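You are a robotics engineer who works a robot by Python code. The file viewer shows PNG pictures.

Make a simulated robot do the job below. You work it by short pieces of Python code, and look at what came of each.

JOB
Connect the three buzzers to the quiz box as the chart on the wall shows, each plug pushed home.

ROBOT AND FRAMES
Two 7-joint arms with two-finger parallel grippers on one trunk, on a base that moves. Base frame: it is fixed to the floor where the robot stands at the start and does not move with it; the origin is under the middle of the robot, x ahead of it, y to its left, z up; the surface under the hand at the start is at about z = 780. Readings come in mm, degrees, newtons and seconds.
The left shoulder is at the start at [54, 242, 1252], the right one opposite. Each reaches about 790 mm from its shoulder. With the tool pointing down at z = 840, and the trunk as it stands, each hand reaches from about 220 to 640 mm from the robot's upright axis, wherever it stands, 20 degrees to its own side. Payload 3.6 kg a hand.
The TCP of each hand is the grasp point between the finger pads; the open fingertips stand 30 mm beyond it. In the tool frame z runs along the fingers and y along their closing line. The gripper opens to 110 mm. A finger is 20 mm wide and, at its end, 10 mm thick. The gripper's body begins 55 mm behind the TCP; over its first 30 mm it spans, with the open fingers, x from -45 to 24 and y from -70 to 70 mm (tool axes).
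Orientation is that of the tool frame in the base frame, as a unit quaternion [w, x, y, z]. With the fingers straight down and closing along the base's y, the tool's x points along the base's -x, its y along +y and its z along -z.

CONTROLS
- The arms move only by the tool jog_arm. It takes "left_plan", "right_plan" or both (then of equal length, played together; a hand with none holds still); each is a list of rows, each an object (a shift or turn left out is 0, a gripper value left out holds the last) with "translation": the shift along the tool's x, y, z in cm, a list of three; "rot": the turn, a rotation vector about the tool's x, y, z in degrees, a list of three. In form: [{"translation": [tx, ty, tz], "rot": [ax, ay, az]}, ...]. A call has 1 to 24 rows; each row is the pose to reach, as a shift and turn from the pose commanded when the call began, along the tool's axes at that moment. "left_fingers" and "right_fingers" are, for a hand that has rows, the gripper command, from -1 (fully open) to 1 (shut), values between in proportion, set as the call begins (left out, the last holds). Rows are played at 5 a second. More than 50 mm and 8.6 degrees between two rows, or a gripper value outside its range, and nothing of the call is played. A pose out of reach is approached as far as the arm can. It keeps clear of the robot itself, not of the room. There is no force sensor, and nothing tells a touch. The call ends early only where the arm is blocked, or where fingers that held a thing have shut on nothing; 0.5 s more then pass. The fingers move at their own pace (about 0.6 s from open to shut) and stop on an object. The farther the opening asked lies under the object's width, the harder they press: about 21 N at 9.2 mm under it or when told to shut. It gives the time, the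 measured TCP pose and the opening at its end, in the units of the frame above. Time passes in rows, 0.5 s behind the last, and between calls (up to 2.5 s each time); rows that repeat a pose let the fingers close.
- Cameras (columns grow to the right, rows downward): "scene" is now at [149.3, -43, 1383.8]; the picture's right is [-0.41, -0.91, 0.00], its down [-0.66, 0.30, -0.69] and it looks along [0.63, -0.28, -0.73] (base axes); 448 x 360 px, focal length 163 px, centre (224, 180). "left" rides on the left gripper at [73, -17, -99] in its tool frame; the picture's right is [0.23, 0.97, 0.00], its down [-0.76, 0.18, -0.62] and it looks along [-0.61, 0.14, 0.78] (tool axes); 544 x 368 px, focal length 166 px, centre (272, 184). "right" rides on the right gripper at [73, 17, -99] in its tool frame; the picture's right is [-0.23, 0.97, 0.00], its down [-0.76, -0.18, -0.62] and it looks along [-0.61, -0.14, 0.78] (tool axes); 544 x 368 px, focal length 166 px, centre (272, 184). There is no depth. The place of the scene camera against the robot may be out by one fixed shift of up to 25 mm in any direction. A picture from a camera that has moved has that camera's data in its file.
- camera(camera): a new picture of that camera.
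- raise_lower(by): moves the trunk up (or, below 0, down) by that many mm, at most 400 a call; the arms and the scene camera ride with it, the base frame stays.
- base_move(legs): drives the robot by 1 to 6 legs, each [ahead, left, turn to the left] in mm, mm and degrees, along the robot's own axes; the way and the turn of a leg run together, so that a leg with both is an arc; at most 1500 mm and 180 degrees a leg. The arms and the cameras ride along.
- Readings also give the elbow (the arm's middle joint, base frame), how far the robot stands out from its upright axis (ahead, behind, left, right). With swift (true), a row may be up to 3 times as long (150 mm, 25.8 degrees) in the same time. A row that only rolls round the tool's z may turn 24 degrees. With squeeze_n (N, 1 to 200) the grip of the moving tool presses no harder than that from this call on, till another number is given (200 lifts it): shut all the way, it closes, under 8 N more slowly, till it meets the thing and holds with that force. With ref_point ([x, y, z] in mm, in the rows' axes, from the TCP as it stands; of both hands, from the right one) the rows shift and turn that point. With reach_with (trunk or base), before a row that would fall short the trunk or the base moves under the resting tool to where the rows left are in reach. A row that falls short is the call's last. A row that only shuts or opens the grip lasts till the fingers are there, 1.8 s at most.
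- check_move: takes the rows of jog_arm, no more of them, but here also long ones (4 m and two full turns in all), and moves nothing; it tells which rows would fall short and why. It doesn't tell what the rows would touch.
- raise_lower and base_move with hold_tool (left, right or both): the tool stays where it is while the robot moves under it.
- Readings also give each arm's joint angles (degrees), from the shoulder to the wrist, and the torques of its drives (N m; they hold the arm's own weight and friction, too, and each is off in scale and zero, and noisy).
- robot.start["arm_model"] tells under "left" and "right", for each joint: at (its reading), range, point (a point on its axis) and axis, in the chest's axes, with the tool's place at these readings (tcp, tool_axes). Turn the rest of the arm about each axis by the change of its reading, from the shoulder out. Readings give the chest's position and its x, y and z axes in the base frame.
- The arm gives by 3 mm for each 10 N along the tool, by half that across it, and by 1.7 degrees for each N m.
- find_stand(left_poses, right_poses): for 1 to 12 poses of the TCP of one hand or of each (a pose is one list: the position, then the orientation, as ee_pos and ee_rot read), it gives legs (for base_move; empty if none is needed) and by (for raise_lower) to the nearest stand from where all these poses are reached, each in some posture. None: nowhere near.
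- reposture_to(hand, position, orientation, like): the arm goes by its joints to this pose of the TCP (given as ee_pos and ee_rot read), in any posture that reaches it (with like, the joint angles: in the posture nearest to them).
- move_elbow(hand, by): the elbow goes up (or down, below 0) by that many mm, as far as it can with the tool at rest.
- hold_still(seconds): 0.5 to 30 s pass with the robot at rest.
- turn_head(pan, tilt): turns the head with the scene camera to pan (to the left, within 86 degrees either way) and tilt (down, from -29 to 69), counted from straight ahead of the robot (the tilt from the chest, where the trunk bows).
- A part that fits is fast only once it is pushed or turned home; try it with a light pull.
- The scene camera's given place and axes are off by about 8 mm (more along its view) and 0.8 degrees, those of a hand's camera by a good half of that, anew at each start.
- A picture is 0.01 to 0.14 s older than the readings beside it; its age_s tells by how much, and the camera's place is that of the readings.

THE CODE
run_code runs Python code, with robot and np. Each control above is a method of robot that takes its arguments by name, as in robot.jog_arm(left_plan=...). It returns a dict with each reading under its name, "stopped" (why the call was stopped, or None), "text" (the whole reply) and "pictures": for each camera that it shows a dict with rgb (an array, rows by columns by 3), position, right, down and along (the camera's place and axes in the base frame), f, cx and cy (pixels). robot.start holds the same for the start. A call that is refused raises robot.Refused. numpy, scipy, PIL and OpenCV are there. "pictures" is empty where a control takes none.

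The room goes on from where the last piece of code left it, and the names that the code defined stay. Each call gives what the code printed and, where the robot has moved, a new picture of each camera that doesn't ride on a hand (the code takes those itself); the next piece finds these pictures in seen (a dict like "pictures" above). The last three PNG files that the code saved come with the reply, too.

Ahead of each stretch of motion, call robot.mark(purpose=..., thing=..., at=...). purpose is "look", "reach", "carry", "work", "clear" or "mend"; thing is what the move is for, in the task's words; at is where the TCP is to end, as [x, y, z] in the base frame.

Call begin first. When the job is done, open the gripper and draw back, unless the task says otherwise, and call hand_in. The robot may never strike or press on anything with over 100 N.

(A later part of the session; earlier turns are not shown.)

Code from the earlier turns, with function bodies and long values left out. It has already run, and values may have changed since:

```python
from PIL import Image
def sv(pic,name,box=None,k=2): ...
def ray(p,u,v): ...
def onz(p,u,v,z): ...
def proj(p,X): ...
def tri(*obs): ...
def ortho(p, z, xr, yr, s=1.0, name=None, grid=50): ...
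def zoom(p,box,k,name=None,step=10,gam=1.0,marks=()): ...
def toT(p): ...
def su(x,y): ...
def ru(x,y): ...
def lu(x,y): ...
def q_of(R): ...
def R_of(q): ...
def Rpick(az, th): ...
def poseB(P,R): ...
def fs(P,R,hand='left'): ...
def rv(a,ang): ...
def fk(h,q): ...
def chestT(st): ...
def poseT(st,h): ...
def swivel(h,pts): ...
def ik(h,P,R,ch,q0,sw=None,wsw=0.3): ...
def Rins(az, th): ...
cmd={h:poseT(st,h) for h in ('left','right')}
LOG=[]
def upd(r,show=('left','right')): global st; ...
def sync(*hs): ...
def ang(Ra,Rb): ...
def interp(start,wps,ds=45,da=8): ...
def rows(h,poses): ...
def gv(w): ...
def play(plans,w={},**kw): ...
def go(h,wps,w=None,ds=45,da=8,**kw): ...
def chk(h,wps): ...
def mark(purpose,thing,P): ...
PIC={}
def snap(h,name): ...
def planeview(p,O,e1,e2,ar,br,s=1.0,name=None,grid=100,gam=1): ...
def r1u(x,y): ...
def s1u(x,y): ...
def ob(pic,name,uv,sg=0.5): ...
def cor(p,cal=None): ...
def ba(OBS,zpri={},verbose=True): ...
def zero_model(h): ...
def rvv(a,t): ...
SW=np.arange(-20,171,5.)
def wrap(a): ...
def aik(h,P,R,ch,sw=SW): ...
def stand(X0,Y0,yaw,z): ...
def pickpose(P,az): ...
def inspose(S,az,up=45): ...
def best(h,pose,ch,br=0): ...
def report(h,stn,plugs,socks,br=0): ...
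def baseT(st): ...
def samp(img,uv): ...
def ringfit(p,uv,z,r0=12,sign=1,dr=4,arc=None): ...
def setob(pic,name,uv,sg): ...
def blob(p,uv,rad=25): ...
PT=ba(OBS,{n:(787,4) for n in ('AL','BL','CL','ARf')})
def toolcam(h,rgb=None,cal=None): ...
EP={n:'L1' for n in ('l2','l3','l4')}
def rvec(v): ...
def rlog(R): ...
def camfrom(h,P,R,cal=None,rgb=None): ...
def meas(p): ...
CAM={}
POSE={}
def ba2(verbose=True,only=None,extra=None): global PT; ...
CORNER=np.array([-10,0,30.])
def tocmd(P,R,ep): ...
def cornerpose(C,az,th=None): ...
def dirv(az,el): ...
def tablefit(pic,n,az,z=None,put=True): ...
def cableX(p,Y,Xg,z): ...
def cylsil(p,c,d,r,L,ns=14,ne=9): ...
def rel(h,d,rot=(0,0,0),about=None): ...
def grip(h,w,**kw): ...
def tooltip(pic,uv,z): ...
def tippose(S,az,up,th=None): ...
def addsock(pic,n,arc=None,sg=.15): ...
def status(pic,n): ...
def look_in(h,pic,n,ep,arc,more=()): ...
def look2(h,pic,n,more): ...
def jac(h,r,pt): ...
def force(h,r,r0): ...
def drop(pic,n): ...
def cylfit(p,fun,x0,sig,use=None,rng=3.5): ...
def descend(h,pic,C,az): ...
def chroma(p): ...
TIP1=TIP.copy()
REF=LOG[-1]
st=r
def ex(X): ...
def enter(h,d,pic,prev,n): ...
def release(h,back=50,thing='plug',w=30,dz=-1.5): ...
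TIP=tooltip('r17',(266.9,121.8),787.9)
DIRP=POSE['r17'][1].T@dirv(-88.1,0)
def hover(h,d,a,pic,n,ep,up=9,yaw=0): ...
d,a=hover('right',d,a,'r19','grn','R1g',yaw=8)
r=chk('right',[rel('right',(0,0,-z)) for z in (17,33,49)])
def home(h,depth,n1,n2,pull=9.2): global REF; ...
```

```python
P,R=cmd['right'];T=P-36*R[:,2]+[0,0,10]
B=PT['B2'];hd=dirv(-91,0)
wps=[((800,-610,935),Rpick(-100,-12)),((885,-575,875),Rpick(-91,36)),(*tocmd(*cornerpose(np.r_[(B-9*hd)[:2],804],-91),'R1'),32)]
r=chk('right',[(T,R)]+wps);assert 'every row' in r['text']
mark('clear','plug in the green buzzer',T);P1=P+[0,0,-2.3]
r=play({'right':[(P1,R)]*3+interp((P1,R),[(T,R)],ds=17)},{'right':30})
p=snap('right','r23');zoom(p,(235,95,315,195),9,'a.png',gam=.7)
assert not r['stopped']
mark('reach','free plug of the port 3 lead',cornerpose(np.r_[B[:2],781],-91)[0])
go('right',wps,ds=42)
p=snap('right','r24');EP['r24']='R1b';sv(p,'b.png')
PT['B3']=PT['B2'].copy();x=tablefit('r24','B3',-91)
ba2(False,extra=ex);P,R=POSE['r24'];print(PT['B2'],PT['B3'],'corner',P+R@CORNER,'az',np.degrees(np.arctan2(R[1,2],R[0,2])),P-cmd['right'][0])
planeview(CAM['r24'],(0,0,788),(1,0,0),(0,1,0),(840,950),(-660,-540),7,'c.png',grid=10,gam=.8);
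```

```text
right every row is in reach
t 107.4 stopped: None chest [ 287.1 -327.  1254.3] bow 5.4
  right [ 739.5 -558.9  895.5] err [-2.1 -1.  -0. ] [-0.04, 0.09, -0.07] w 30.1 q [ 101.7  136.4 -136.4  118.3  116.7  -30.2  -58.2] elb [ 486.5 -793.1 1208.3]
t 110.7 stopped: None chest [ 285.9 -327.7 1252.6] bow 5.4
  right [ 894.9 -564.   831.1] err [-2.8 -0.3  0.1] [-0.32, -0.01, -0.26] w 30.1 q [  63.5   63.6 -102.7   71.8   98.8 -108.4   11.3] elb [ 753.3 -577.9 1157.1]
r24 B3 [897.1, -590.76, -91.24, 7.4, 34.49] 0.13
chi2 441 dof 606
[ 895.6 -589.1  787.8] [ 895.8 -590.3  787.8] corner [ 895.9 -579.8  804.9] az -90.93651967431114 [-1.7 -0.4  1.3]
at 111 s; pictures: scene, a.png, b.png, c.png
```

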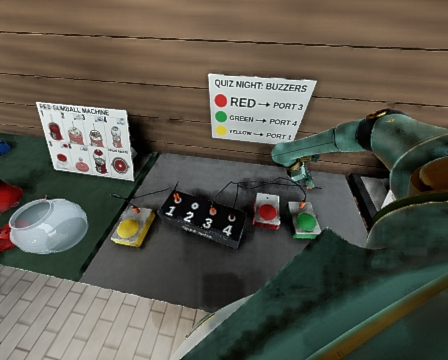

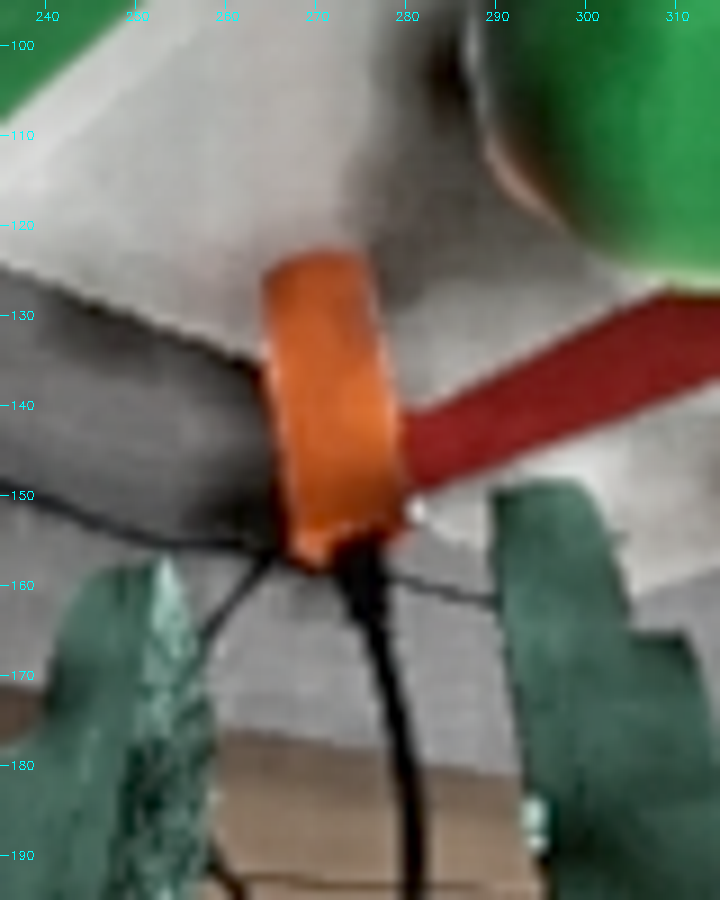

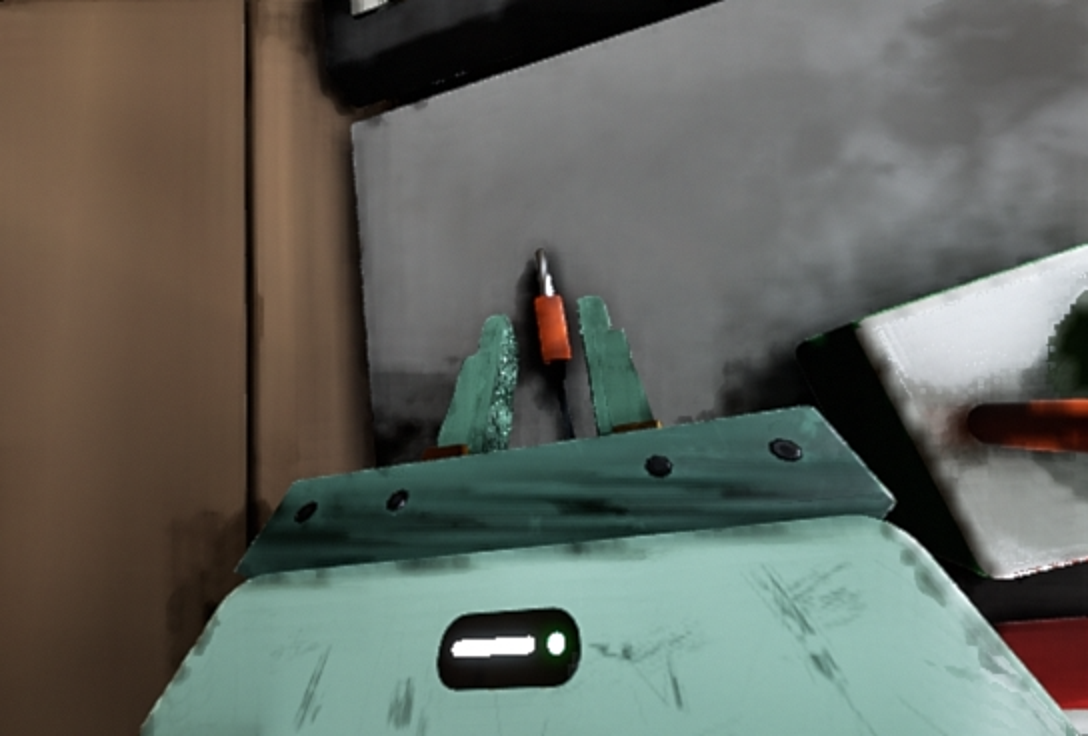

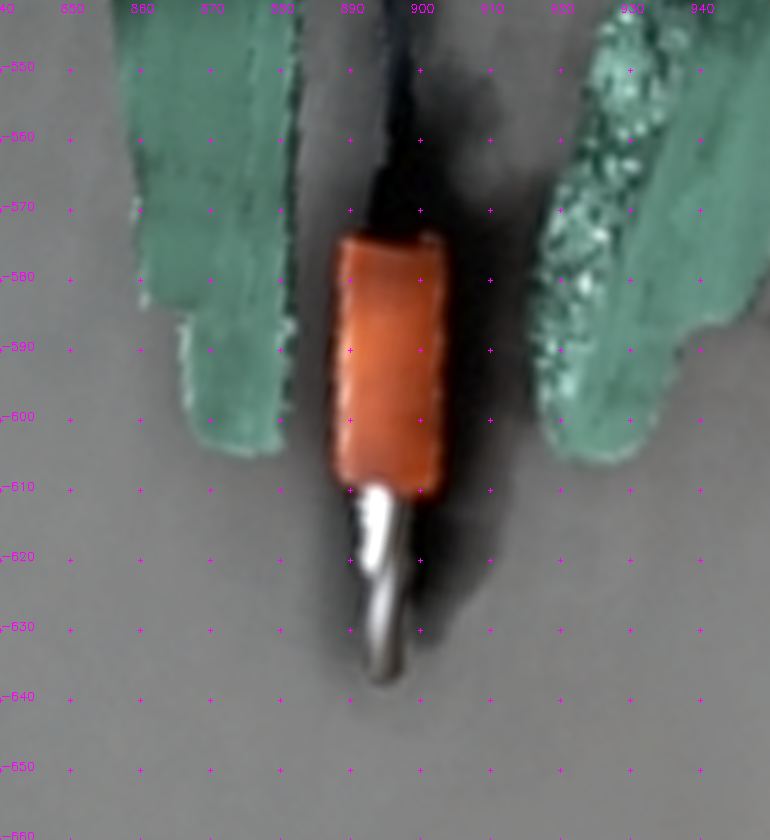

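```python
hd=dirv(-91.1,0);descend('right','r24',np.r_[(PT['B3']-1.8*hd)[:2],781.2],-91.1)
snap('right','r25')
grip('right',0)
snap('right','r26')
Image.fromarray(np.hstack([zoom(PIC[n],(230,105,330,225),7,gam=.8) for n in ('r25','r26')])).save('a.png')
EP.update(r25='R1b',r26='R1b');ba2(False,extra=ex)
for n in ('r25','r26'): print(POSE[n][0]+POSE[n][1]@CORNER)
zoom(snap('scene','s38'),(195,150,335,250),9,'c.png',gam=.8);zoom(PIC['r23'],(200,100,420,230),6,'b.png',gam=.7);
```

```text
t 111.7 stopped: None chest [ 285.8 -327.9 1252.6] bow 5.4
  right [ 895.9 -574.2  809.7] err [-2.  -1.6  2.3] [-0.17, -0.21, -0.13] w 30.1 q [  60.    61.4 -102.5   67.    96.3 -103.     7.9] elb [ 753.9 -568.8 1142.1]
t 112.2 stopped: None chest [ 285.7 -327.8 1252.6] bow 5.4
  right [ 896.2 -574.1  809.6] err [-1.7 -1.5  2.2] [-0.27, 0.25, -0.26] w 12.2 q [  60.    61.1 -102.4   66.4   96.7 -103.2    7.3] elb [ 753.6 -566.3 1146.3]
chi2 448 dof 630
[ 896.  -589.5  782.4]
[ 895.7 -589.3  781.9]
at 112 s; pictures: scene, a.png, c.png, b.png
```

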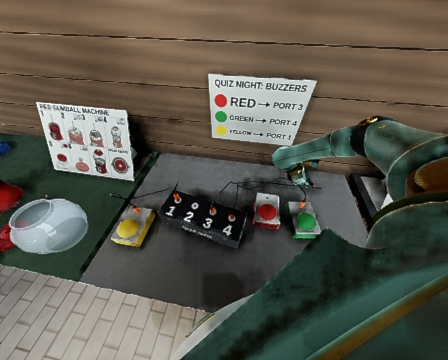

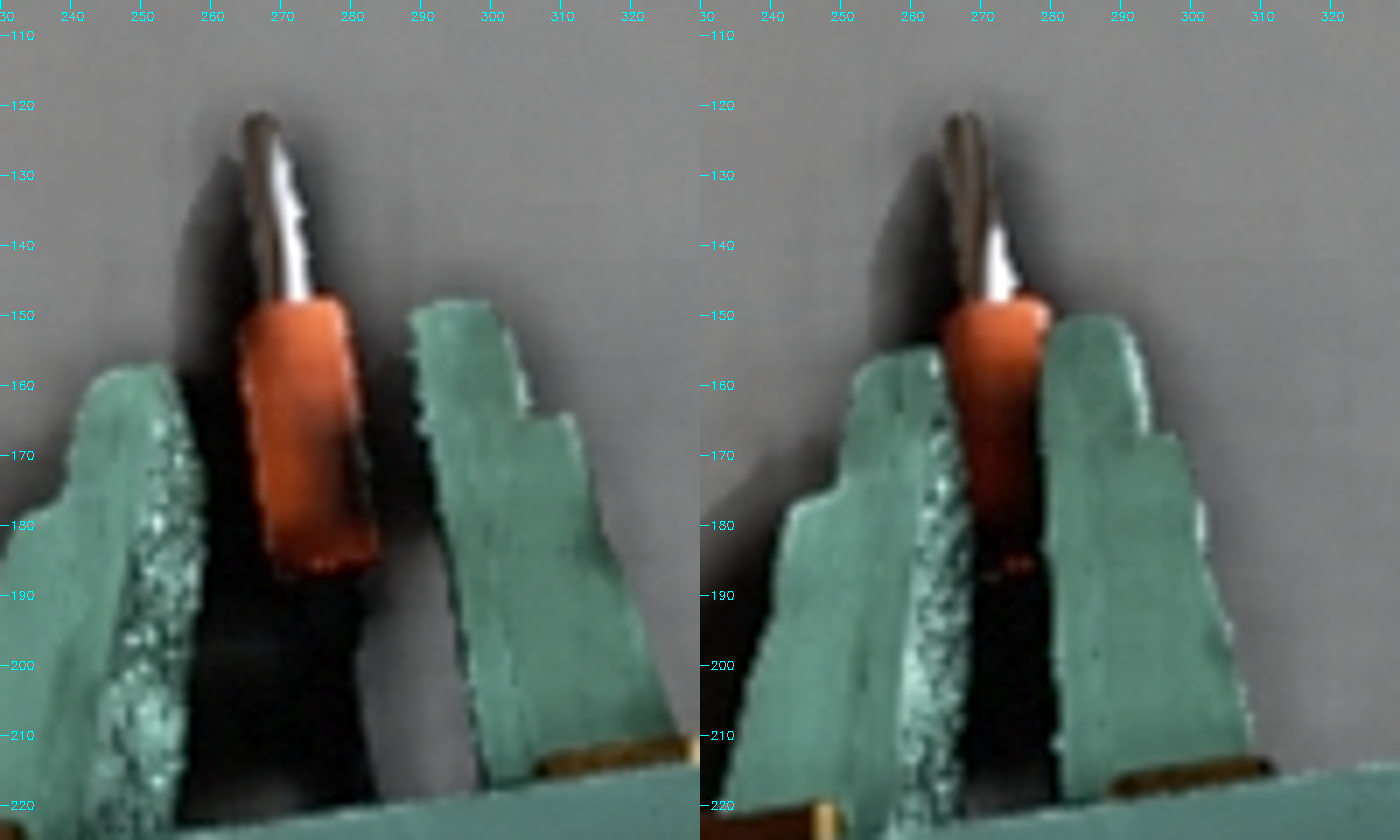

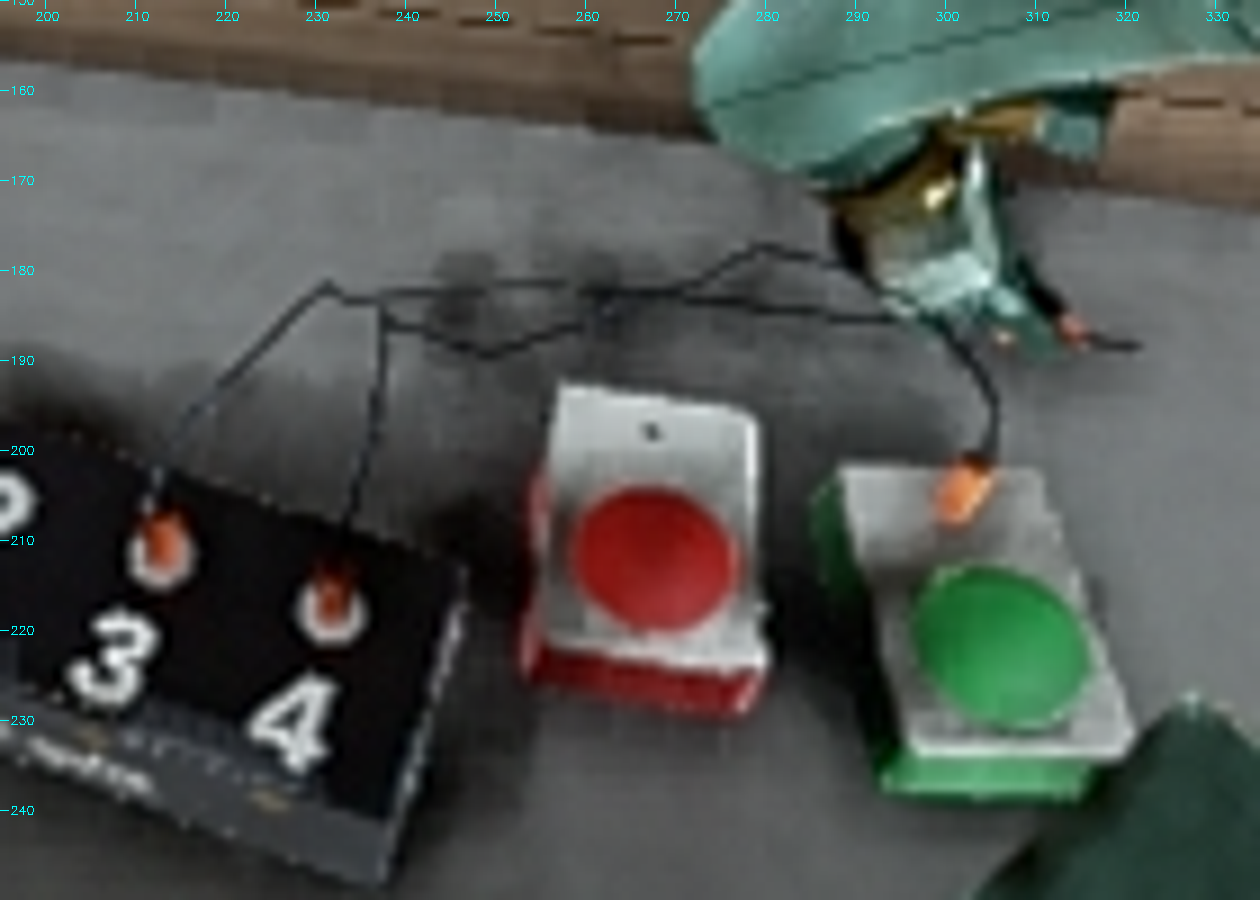

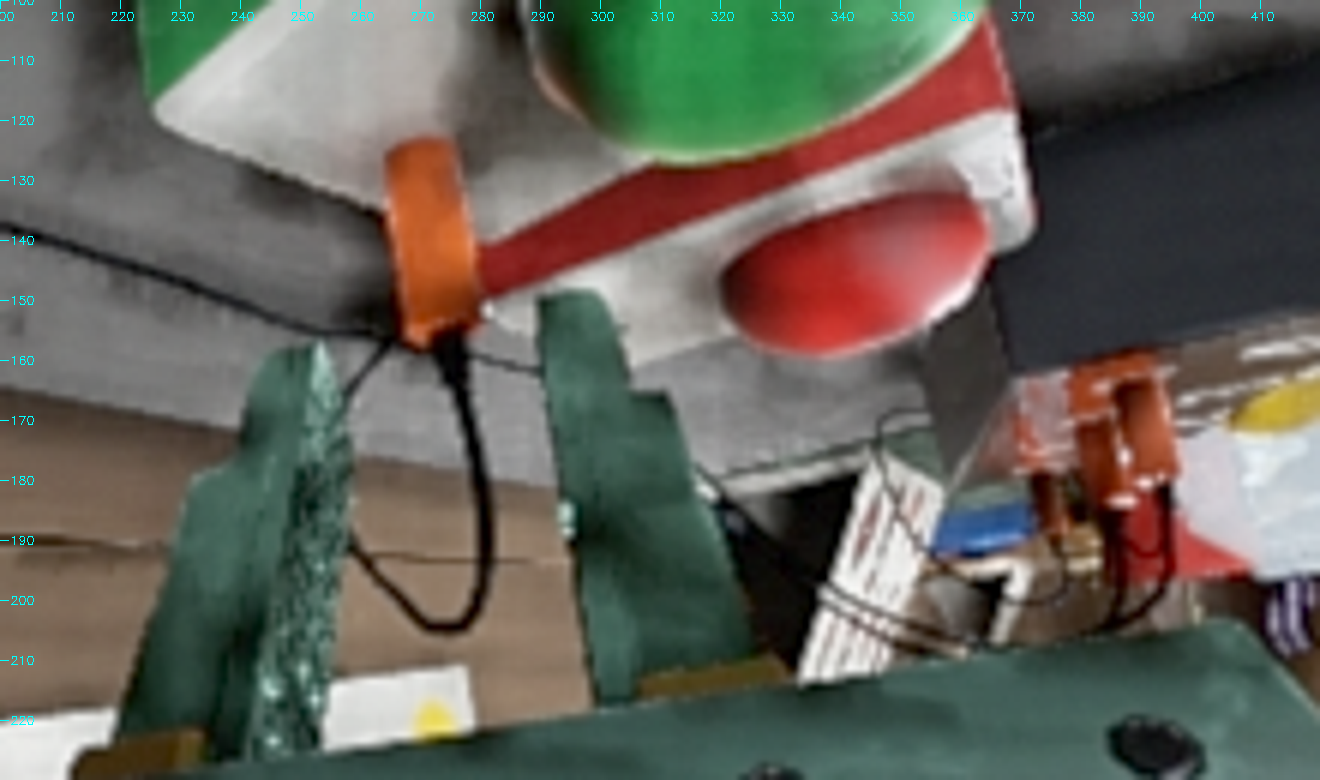

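```python
TIP=tooltip('r26',(267.2,120.7),787.9);print(TIP)
DIRP=POSE['r26'][1].T@dirv(-91.1,0);DIRP[1]=0;print(np.round(DIRP,4).tolist(),TIP@DIRP)
assert np.linalg.norm(TIP-TIP1)<3.5
P,R=cmd['right']
for az in (36,42,48):
    wps=[(P+[5,6,42],R,22),((900,-470,965),Rpick(-97,18)),tocmd(*tippose(PT['red']+[65,5,0],az+10,100),'R1'),tocmd(*tippose(PT['red']+[12,6,0],az,42),'R1')]
    Pe,Re=tocmd(*tippose(PT['red'],az,-31),'R1')
    print(az);r=chk('right',wps+[tocmd(*tippose(PT['red'],az,u),'R1') for u in (9,-38)]+[(Pe-20*Re[:,2]+[0,0,30],Re)])
    for u in (42,9,-38):
        Q,mg,E=aik('right',*tippose(PT['red'],az,u),chestT(st));i=mg[0].argmax();print('  ',u,Q[0,i],SW[mg[0]>2])
```

```text
[27.4  0.4 62.5]
[0.6689, 0.0, 0.7433] 64.81519092521235
36
right every row is in reach
   42 [-14.9  -6.3  36.5 141.2  53.6 -97.9   9.9] [-15.   5.  10.  15.  20.  25.  30.  35.  40.  45.  50.  55.  60.  65.  70.  75.  80.  85.  90.  95. 100.]
   9 [-17.1  -7.9  35.3 136.1  49.4 -88.2   3.2] [-10.  -5.   0.   5.  10.  15.  20.  25.  30.  35.  40.  45.  50.  55.  60.  65.  70.  75.  80.  85.  90.  95. 100. 105. 110. 115.]
   -38 [-25.4   2.2  25.9 128.   41.8 -69.1   7.4] [-10.  -5.   0.   5.  10.  15.  20.  25.  30.  35.  40.  45.  50.  55.  60.  65.  70.  75.  80.  85.  90.  95. 100. 105. 110. 115. 120. 125. 130.]
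42
right every row is in reach
   42 [-15.9  -2.5  37.9 139.7  61.  -98.7   6.9] [10. 15. 20. 25. 30. 35. 40. 45. 50. 55. 60. 65. 70. 75. 80. 85. 90. 95.]
   9 [-17.9  -4.3  36.5 134.7  56.7 -89.5  -0.2] [-15.   5.  10.  15.  20.  25.  30.  35.  40.  45.  50.  55.  60.  65.  70.  75.  80.  85.  90.  95. 100. 105. 110.]
   -38 [-24.1   1.6  29.4 126.7  50.4 -72.   -2.2] [-10.  -5.   0.   5.  10.  15.  20.  25.  30.  35.  40.  45.  50.  55.  60.  65.  70.  75.  80.  85.  90.  95. 100. 105. 110. 115. 120. 125. 130.]
48
right every row is in reach
   42 [-17.1   1.7  38.9 137.8  67.9 -99.    4. ] [ 15.  20.  25.  30.  35.  40.  45.  50.  55.  60.  65.  70.  75.  80.  85.  90.  95. 140.]
   9 [-16.1  -3.7  39.7 132.9  64.2 -94.2  -5.9] [ 10.  15.  20.  25.  30.  35.  40.  45.  50.  55.  60.  65.  70.  75.  80.  85.  90.  95. 100. 105.]
   -38 [-24.8   5.4  30.1 125.1  57.4 -72.7  -7.1] [-15.   5.  10.  15.  20.  25.  30.  35.  40.  45.  50.  55.  60.  65.  70.  75.  80.  85.  90.  95. 100. 105. 110. 115. 120. 125. 130.]
at 112 s; pictures: scene
```

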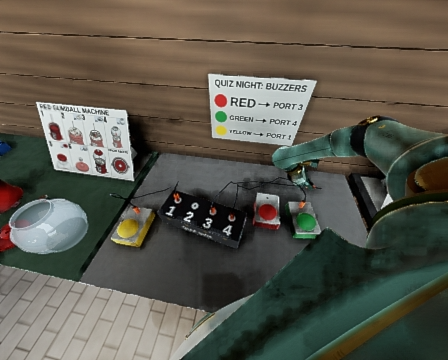

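```python
az=38
wps=[(P+[5,6,42],R,22),((900,-470,965),Rpick(-97,18)),tocmd(*tippose(PT['red']+[65,5,0],az+10,100),'R1'),(*tocmd(*tippose(PT['red']+[12,6,0],az,42),'R1'),28)]
mark('carry','plug to the red buzzer',tippose(PT['red'],az,3)[0])
go('right',wps,ds=40)
p=snap('right','r27');EP['r27']='R1r';sv(p,'b.png');zoom(p,(210,50,330,200),7,'a.png',gam=.7,marks=[(267.2,120.7)]);sv(snap('scene','s39'),'c.png',(100,110,360,260),5)
```

```text
t 116.2 stopped: None chest [ 285.7 -327.6 1252.9] bow 5.4
  right [ 767.6 -399.6  931.2] err [-2.3 -0.4 -0.4] [-0.04, 0.16, 0.16] w 12.2 q [  79.8   96.3 -124.   139.    12.7  -56.1  107.9] elb [ 681.1 -715.1 1238.6]
at 116 s; pictures: scene, b.png, a.png, c.png
```

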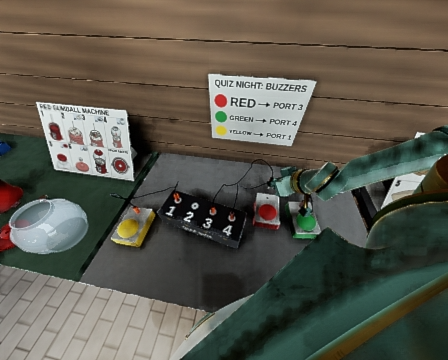

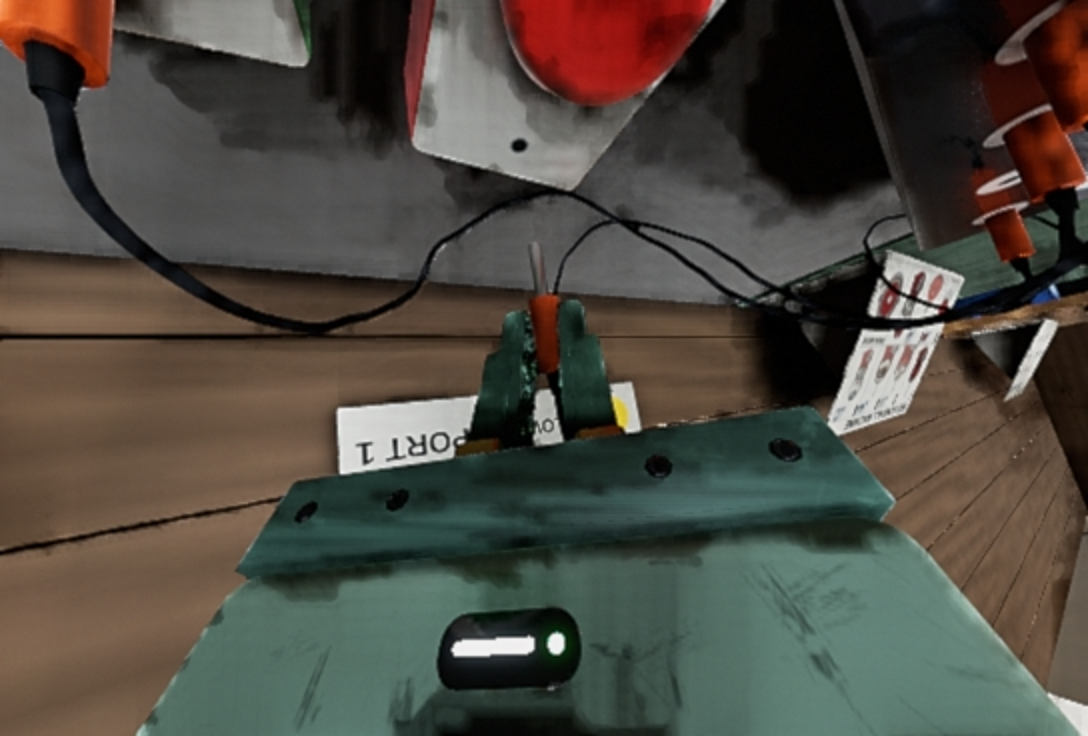

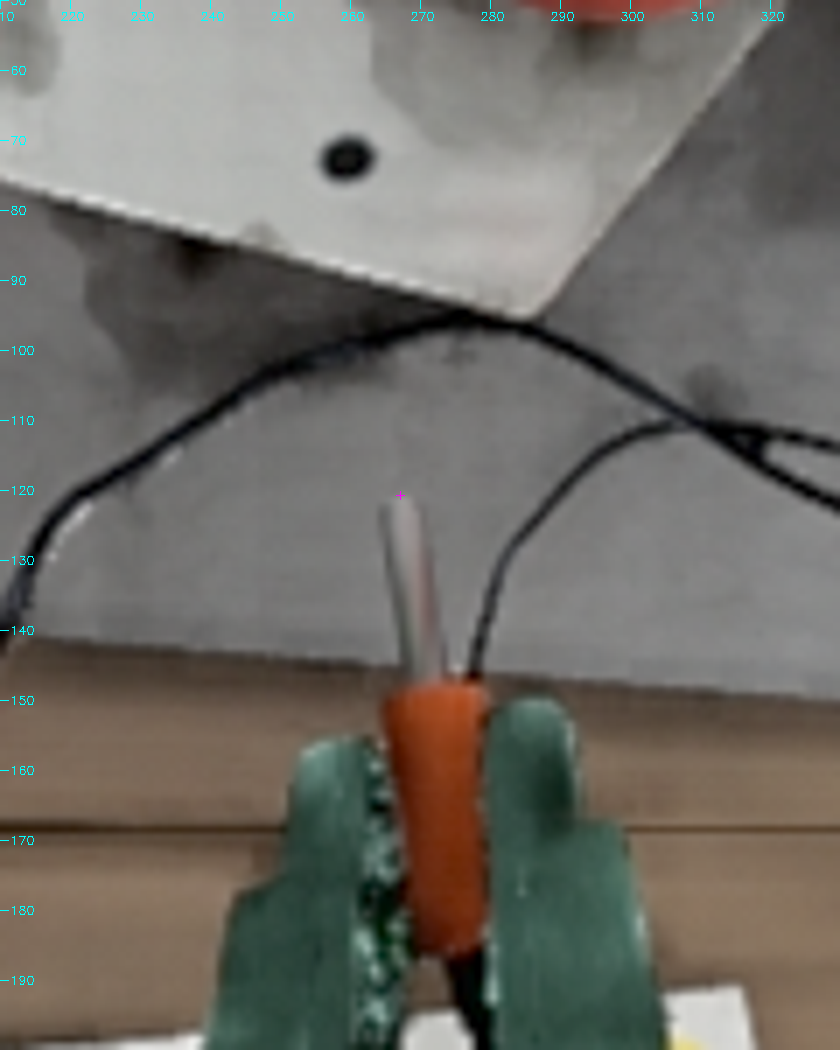

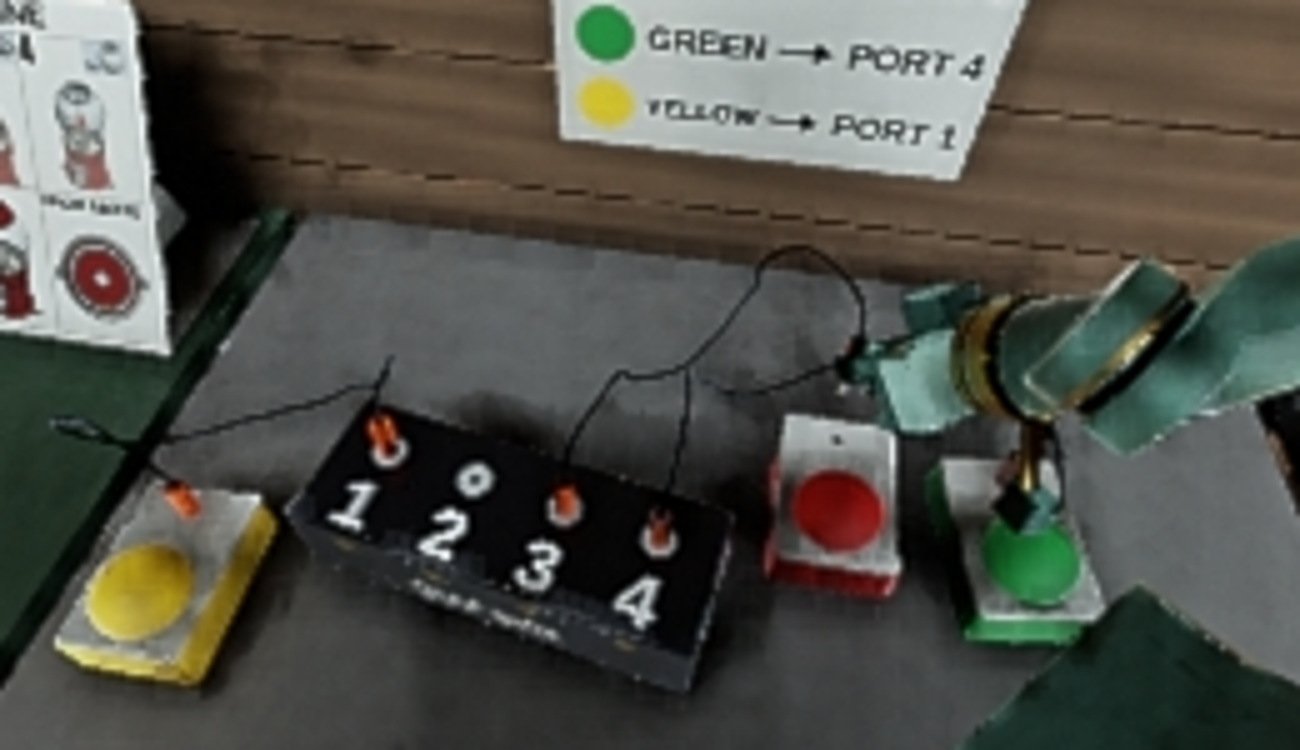

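```python
addsock('r27','red');ba2(False,extra=ex);d,a=status('r27','red')
d,a=hover('right',d,a,'r28','red','R1r')
```

```text
r27 red [259.69, 72.84] pred [259.1  69.6] r 3.64 0.04
chi2 456 dof 638
tip-socket [10.66, 6.46, 41.58] lean deg [0.01, 0.17]
t 117.3 stopped: None chest [ 285.6 -328.1 1252.9] bow 5.4
  right [ 757.3 -407.2  901.5] err [-1.9 -1.7  2.4] [0.13, 0.16, 0.16] w 12.2 q [  76.4   92.  -128.5  135.8    2.8  -57.3  118. ] elb [ 695.3 -700.8 1230.7]
r28 red [265.95, 110.64] pred [265.4 110.2] r 3.52 0.05
chi2 462 dof 652
tip-socket [0.32, -0.21, 10.67] lean deg [-0.04, 0.16]
[-1.9 -0.5  1.8] [-1.9 -1.7  2.4] [-1.5  0.3  1.8]
at 117 s; pictures: scene, a.png, b.png
```

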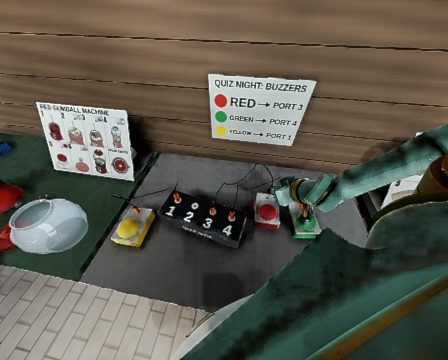

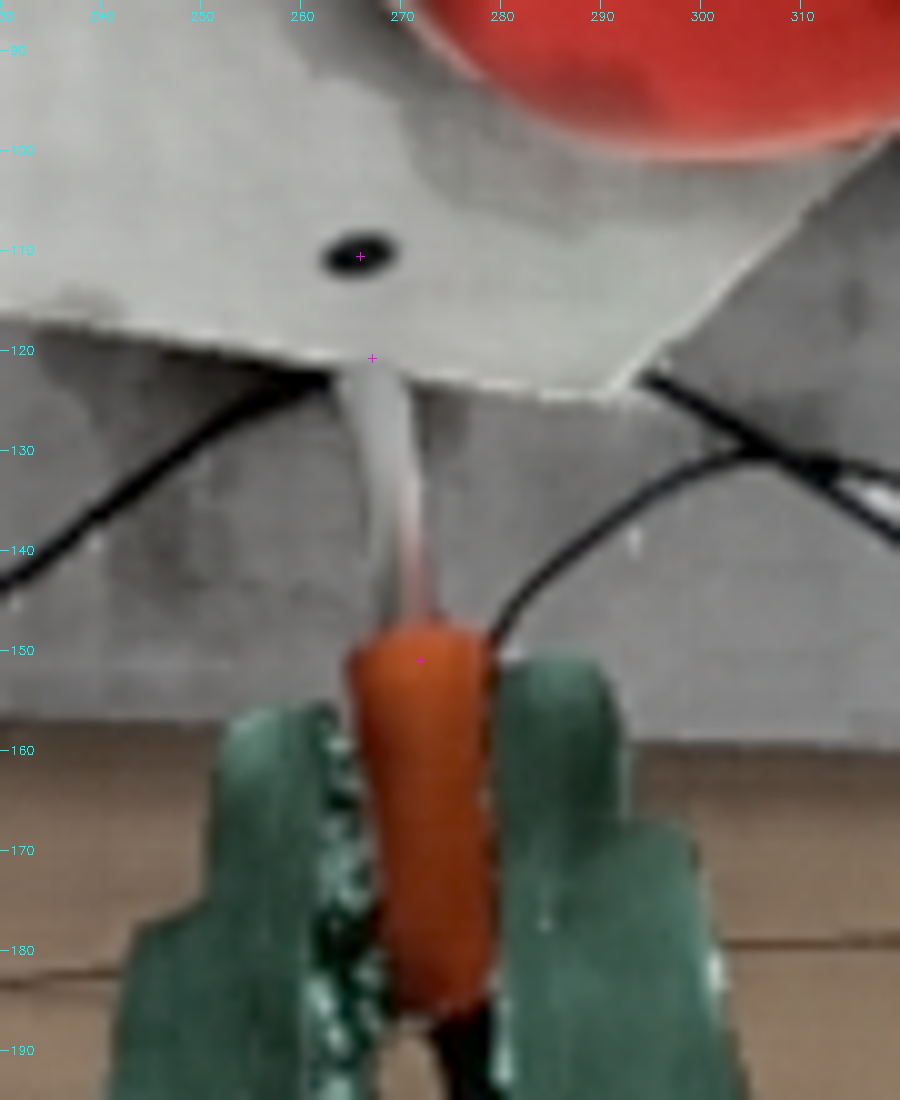

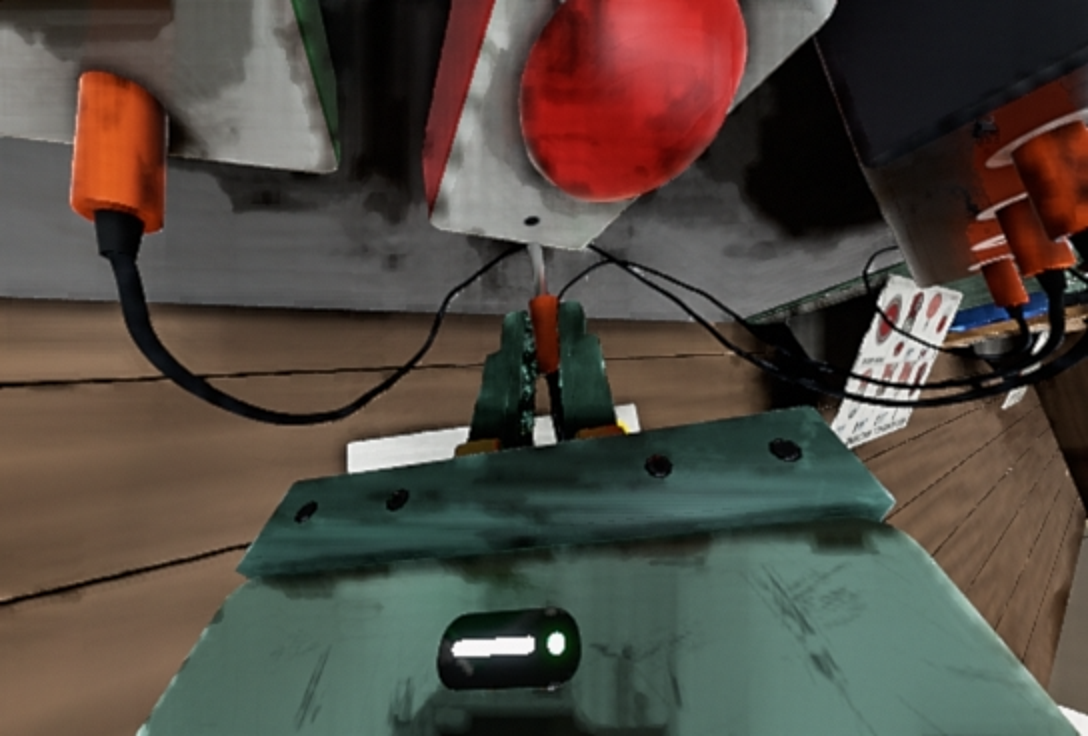

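```python
mark('work','plug into the red buzzer',tippose(PT['red'],az,-31)[0])
enter('right',d,'r29','r28','red')
```

```text
t 119.1 stopped: None chest [ 285.5 -328.  1252.9] bow 5.4
  right [ 757.4 -405.5  883.1] err [-1.5 -0.2  2.7] [0.22, 0.21, 0.2] w 12.2 q [  74.4   88.3 -129.7  132.7   -0.7  -58.2  123.3] elb [ 704.5 -686.4 1226.9]
force [ 1.   0.1 -0.7]
at 119 s; pictures: scene, a.png, b.png
```

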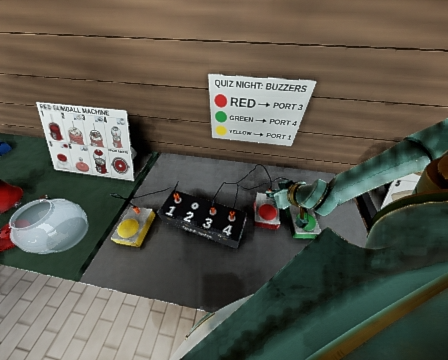

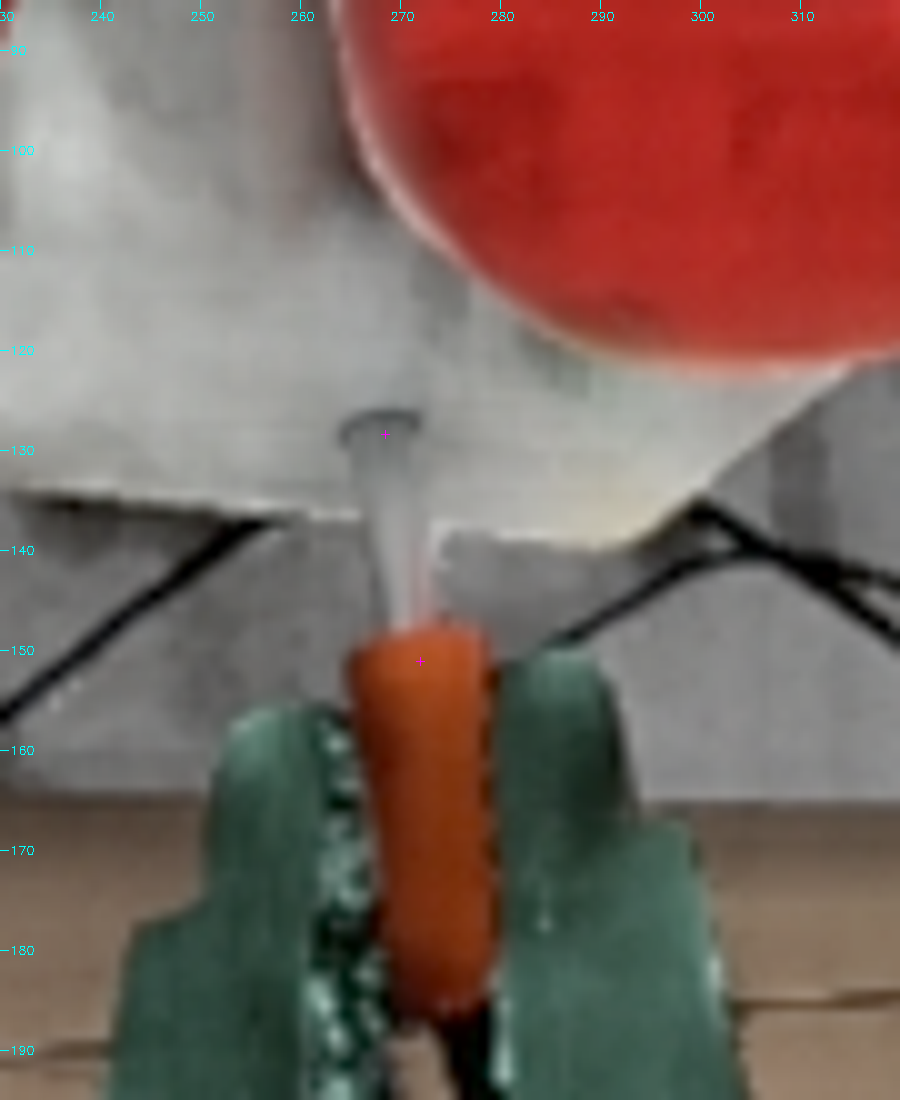

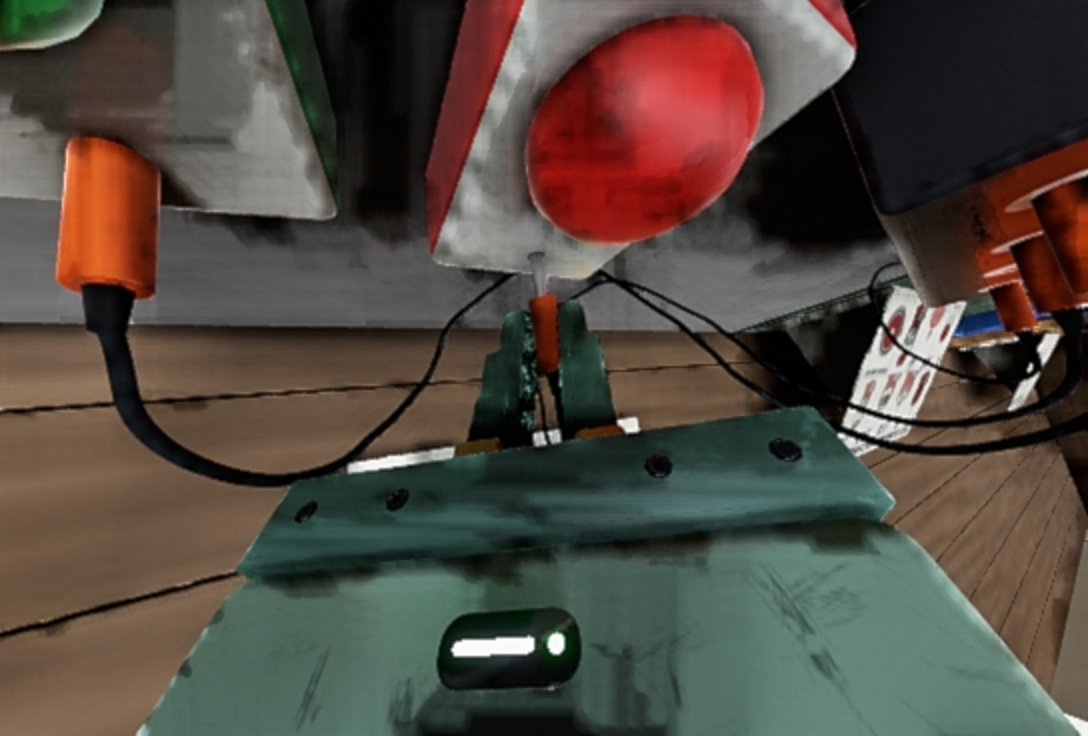

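```python
home('right',-7.6,'r30','r31',pull=8.8)
```

```text
t 121.1 stopped: None chest [ 285.2 -327.1 1254.3] bow 5.4
  right [ 755.9 -406.4  858.5] err [-3.  -1.1  8.3] [0.63, -0.98, 0.12] w 12.2 q [  64.7   83.9 -124.1  128.5   -6.   -60.4  130.2] elb [ 715.8 -675.  1207.5]
force [ -3.1   2.  -20. ]
t 121.7 stopped: None chest [ 287.2 -327.7 1253.4] bow 5.4
  right [ 757.5 -407.2  858.6] err [-1.4 -1.9 -0.4] [0.09, 0.01, 0.11] w 12.2 q [  65.2   84.5 -123.8  129.    -4.2  -59.5  128.3] elb [ 717.  -671.7 1208.9]
force [-1.4 -1.5  3. ]
tip z 794.1527480426843 794.5786610988702
tip z 793.8224384275893 796.4240365080124
at 122 s; pictures: scene, a.png, b.png
```

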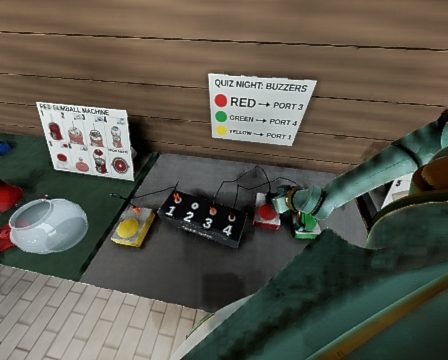

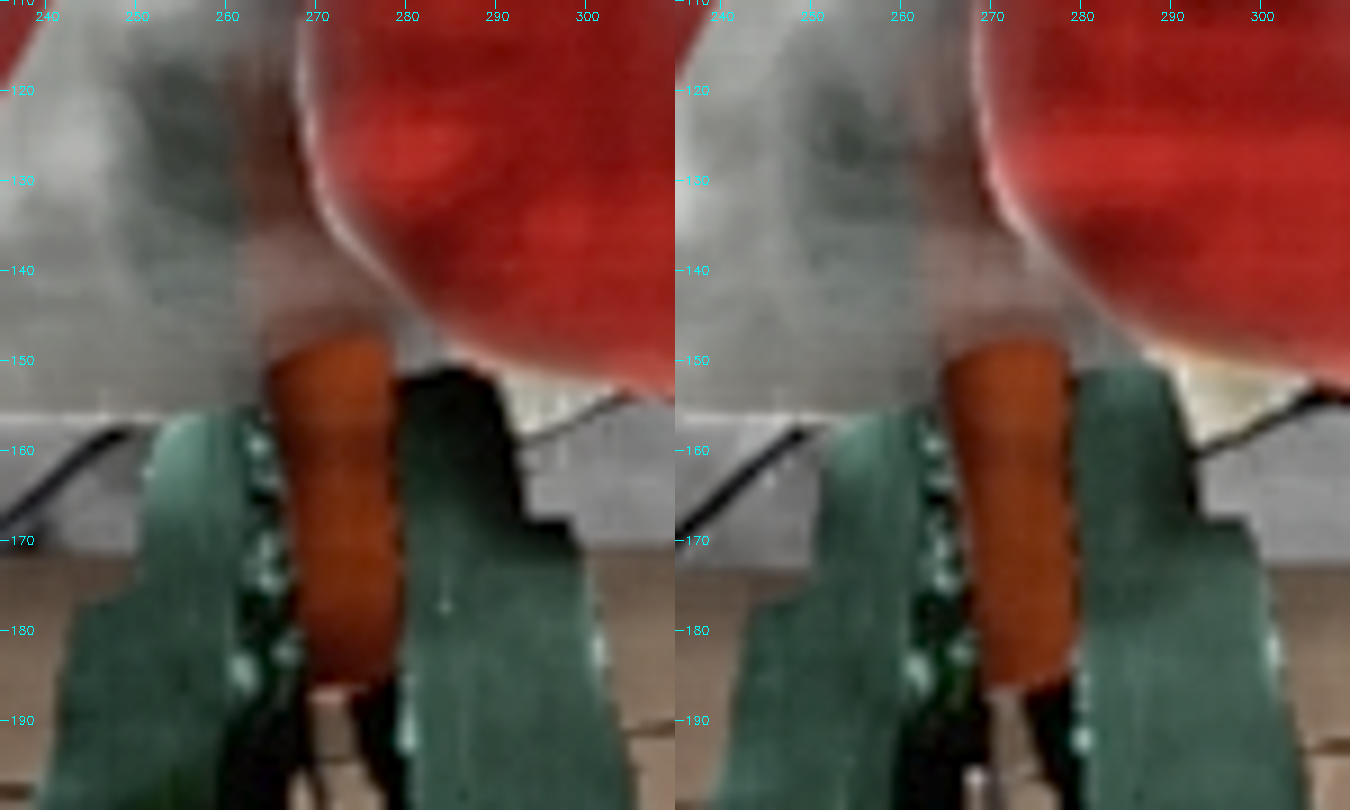

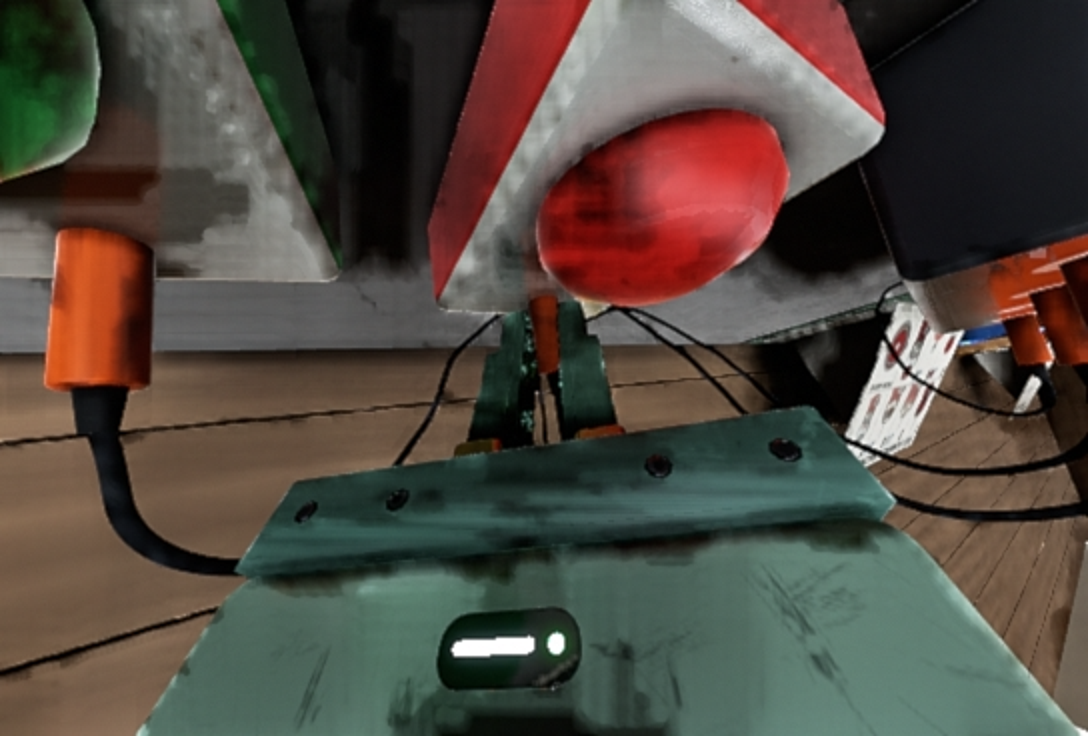

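```python
P,R=cmd['right'];T=P-30*R[:,2]+[0,0,22]
wps=[((742,-428,985),Rins(50,52)),((750,-600,1075),Rins(85,68))]
r=chk('right',[(T,R)]+wps);assert 'every row' in r['text']
mark('clear','plug in the red buzzer',wps[-1][0]);P1=P+[0,0,-2]
r=play({'right':[(P1,R)]*3+interp((P1,R),[(T,R)],ds=17)},{'right':25})
p=snap('right','r32');sv(p,'a.png')
assert not r['stopped']
go('right',wps[:1],ds=30);go('right',wps[1:],w=110,ds=42)
sv(snap('right','r33'),'b.png',(120,0,460,240),4);zoom(snap('scene','s40'),(95,65,345,255),5,'c.png',gam=.8,step=50);
```

```text
right right hand would fall short: row 2, 3 (row 2: joint 4 at its end (1 is at the shoulder); short by 38.0 mm and 6.0 degrees; another posture of the arm reaches the last pose; with reach_with the robot looks for a place from which the rows are in reach)
Traceback (most recent call last):
  File "code65", line 4, in <module>
    r=chk('right',[(T,R)]+wps);assert 'every row' in r['text']
                                      ^^^^^^^^^^^^^^^^^^^^^^^^
AssertionError
at 122 s; pictures: scene
```

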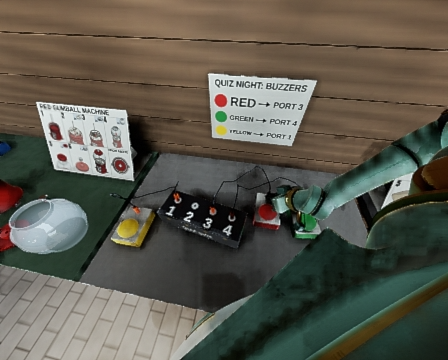

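```python
P,R=cmd['right'];T=P-28*R[:,2]+[0,0,20]
wps=[((768,-432,975),Rins(62,62)),((820,-560,1065),Rins(88,78))]
r=chk('right',[(T,R)]+wps);assert 'every row' in r['text']
mark('clear','plug in the red buzzer',wps[-1][0]);P1=P+[0,0,-2]
r=play({'right':[(P1,R)]*3+interp((P1,R),[(T,R,17),(*wps[0],26)])},{'right':25})
p=snap('right','r32');sv(p,'a.png')
assert not r['stopped']
go('right',wps[1:],w=110,ds=42)
sv(snap('right','r33'),'b.png',(120,0,460,240),4);zoom(snap('scene','s40'),(95,65,345,255),5,'c.png',gam=.8,step=50);
```

```text
right every row is in reach
t 124.5 stopped: None chest [ 287.  -327.8 1253.7] bow 5.4
  right [ 768.  -432.8  976. ] err [-0.  -0.8  1. ] [0.16, -0.02, 0.1] w 24.8 q [ 50.3 109.7 -81.  136.7  67.7 -35.2  36.2] elb [ 650.6 -738.2 1310.8]
t 125.8 stopped: None chest [ 287.  -328.  1253.8] bow 5.4
  right [ 818.8 -560.  1065.3] err [-1.2  0.   0.3] [0.18, 0.25, 0.03] w 110.0 q [ 49.6 123.4 -66.9 116.5 134.1 -67.2 -35.1] elb [ 598.6 -747.6 1367.3]
at 126 s; pictures: scene, a.png, b.png, c.png
```

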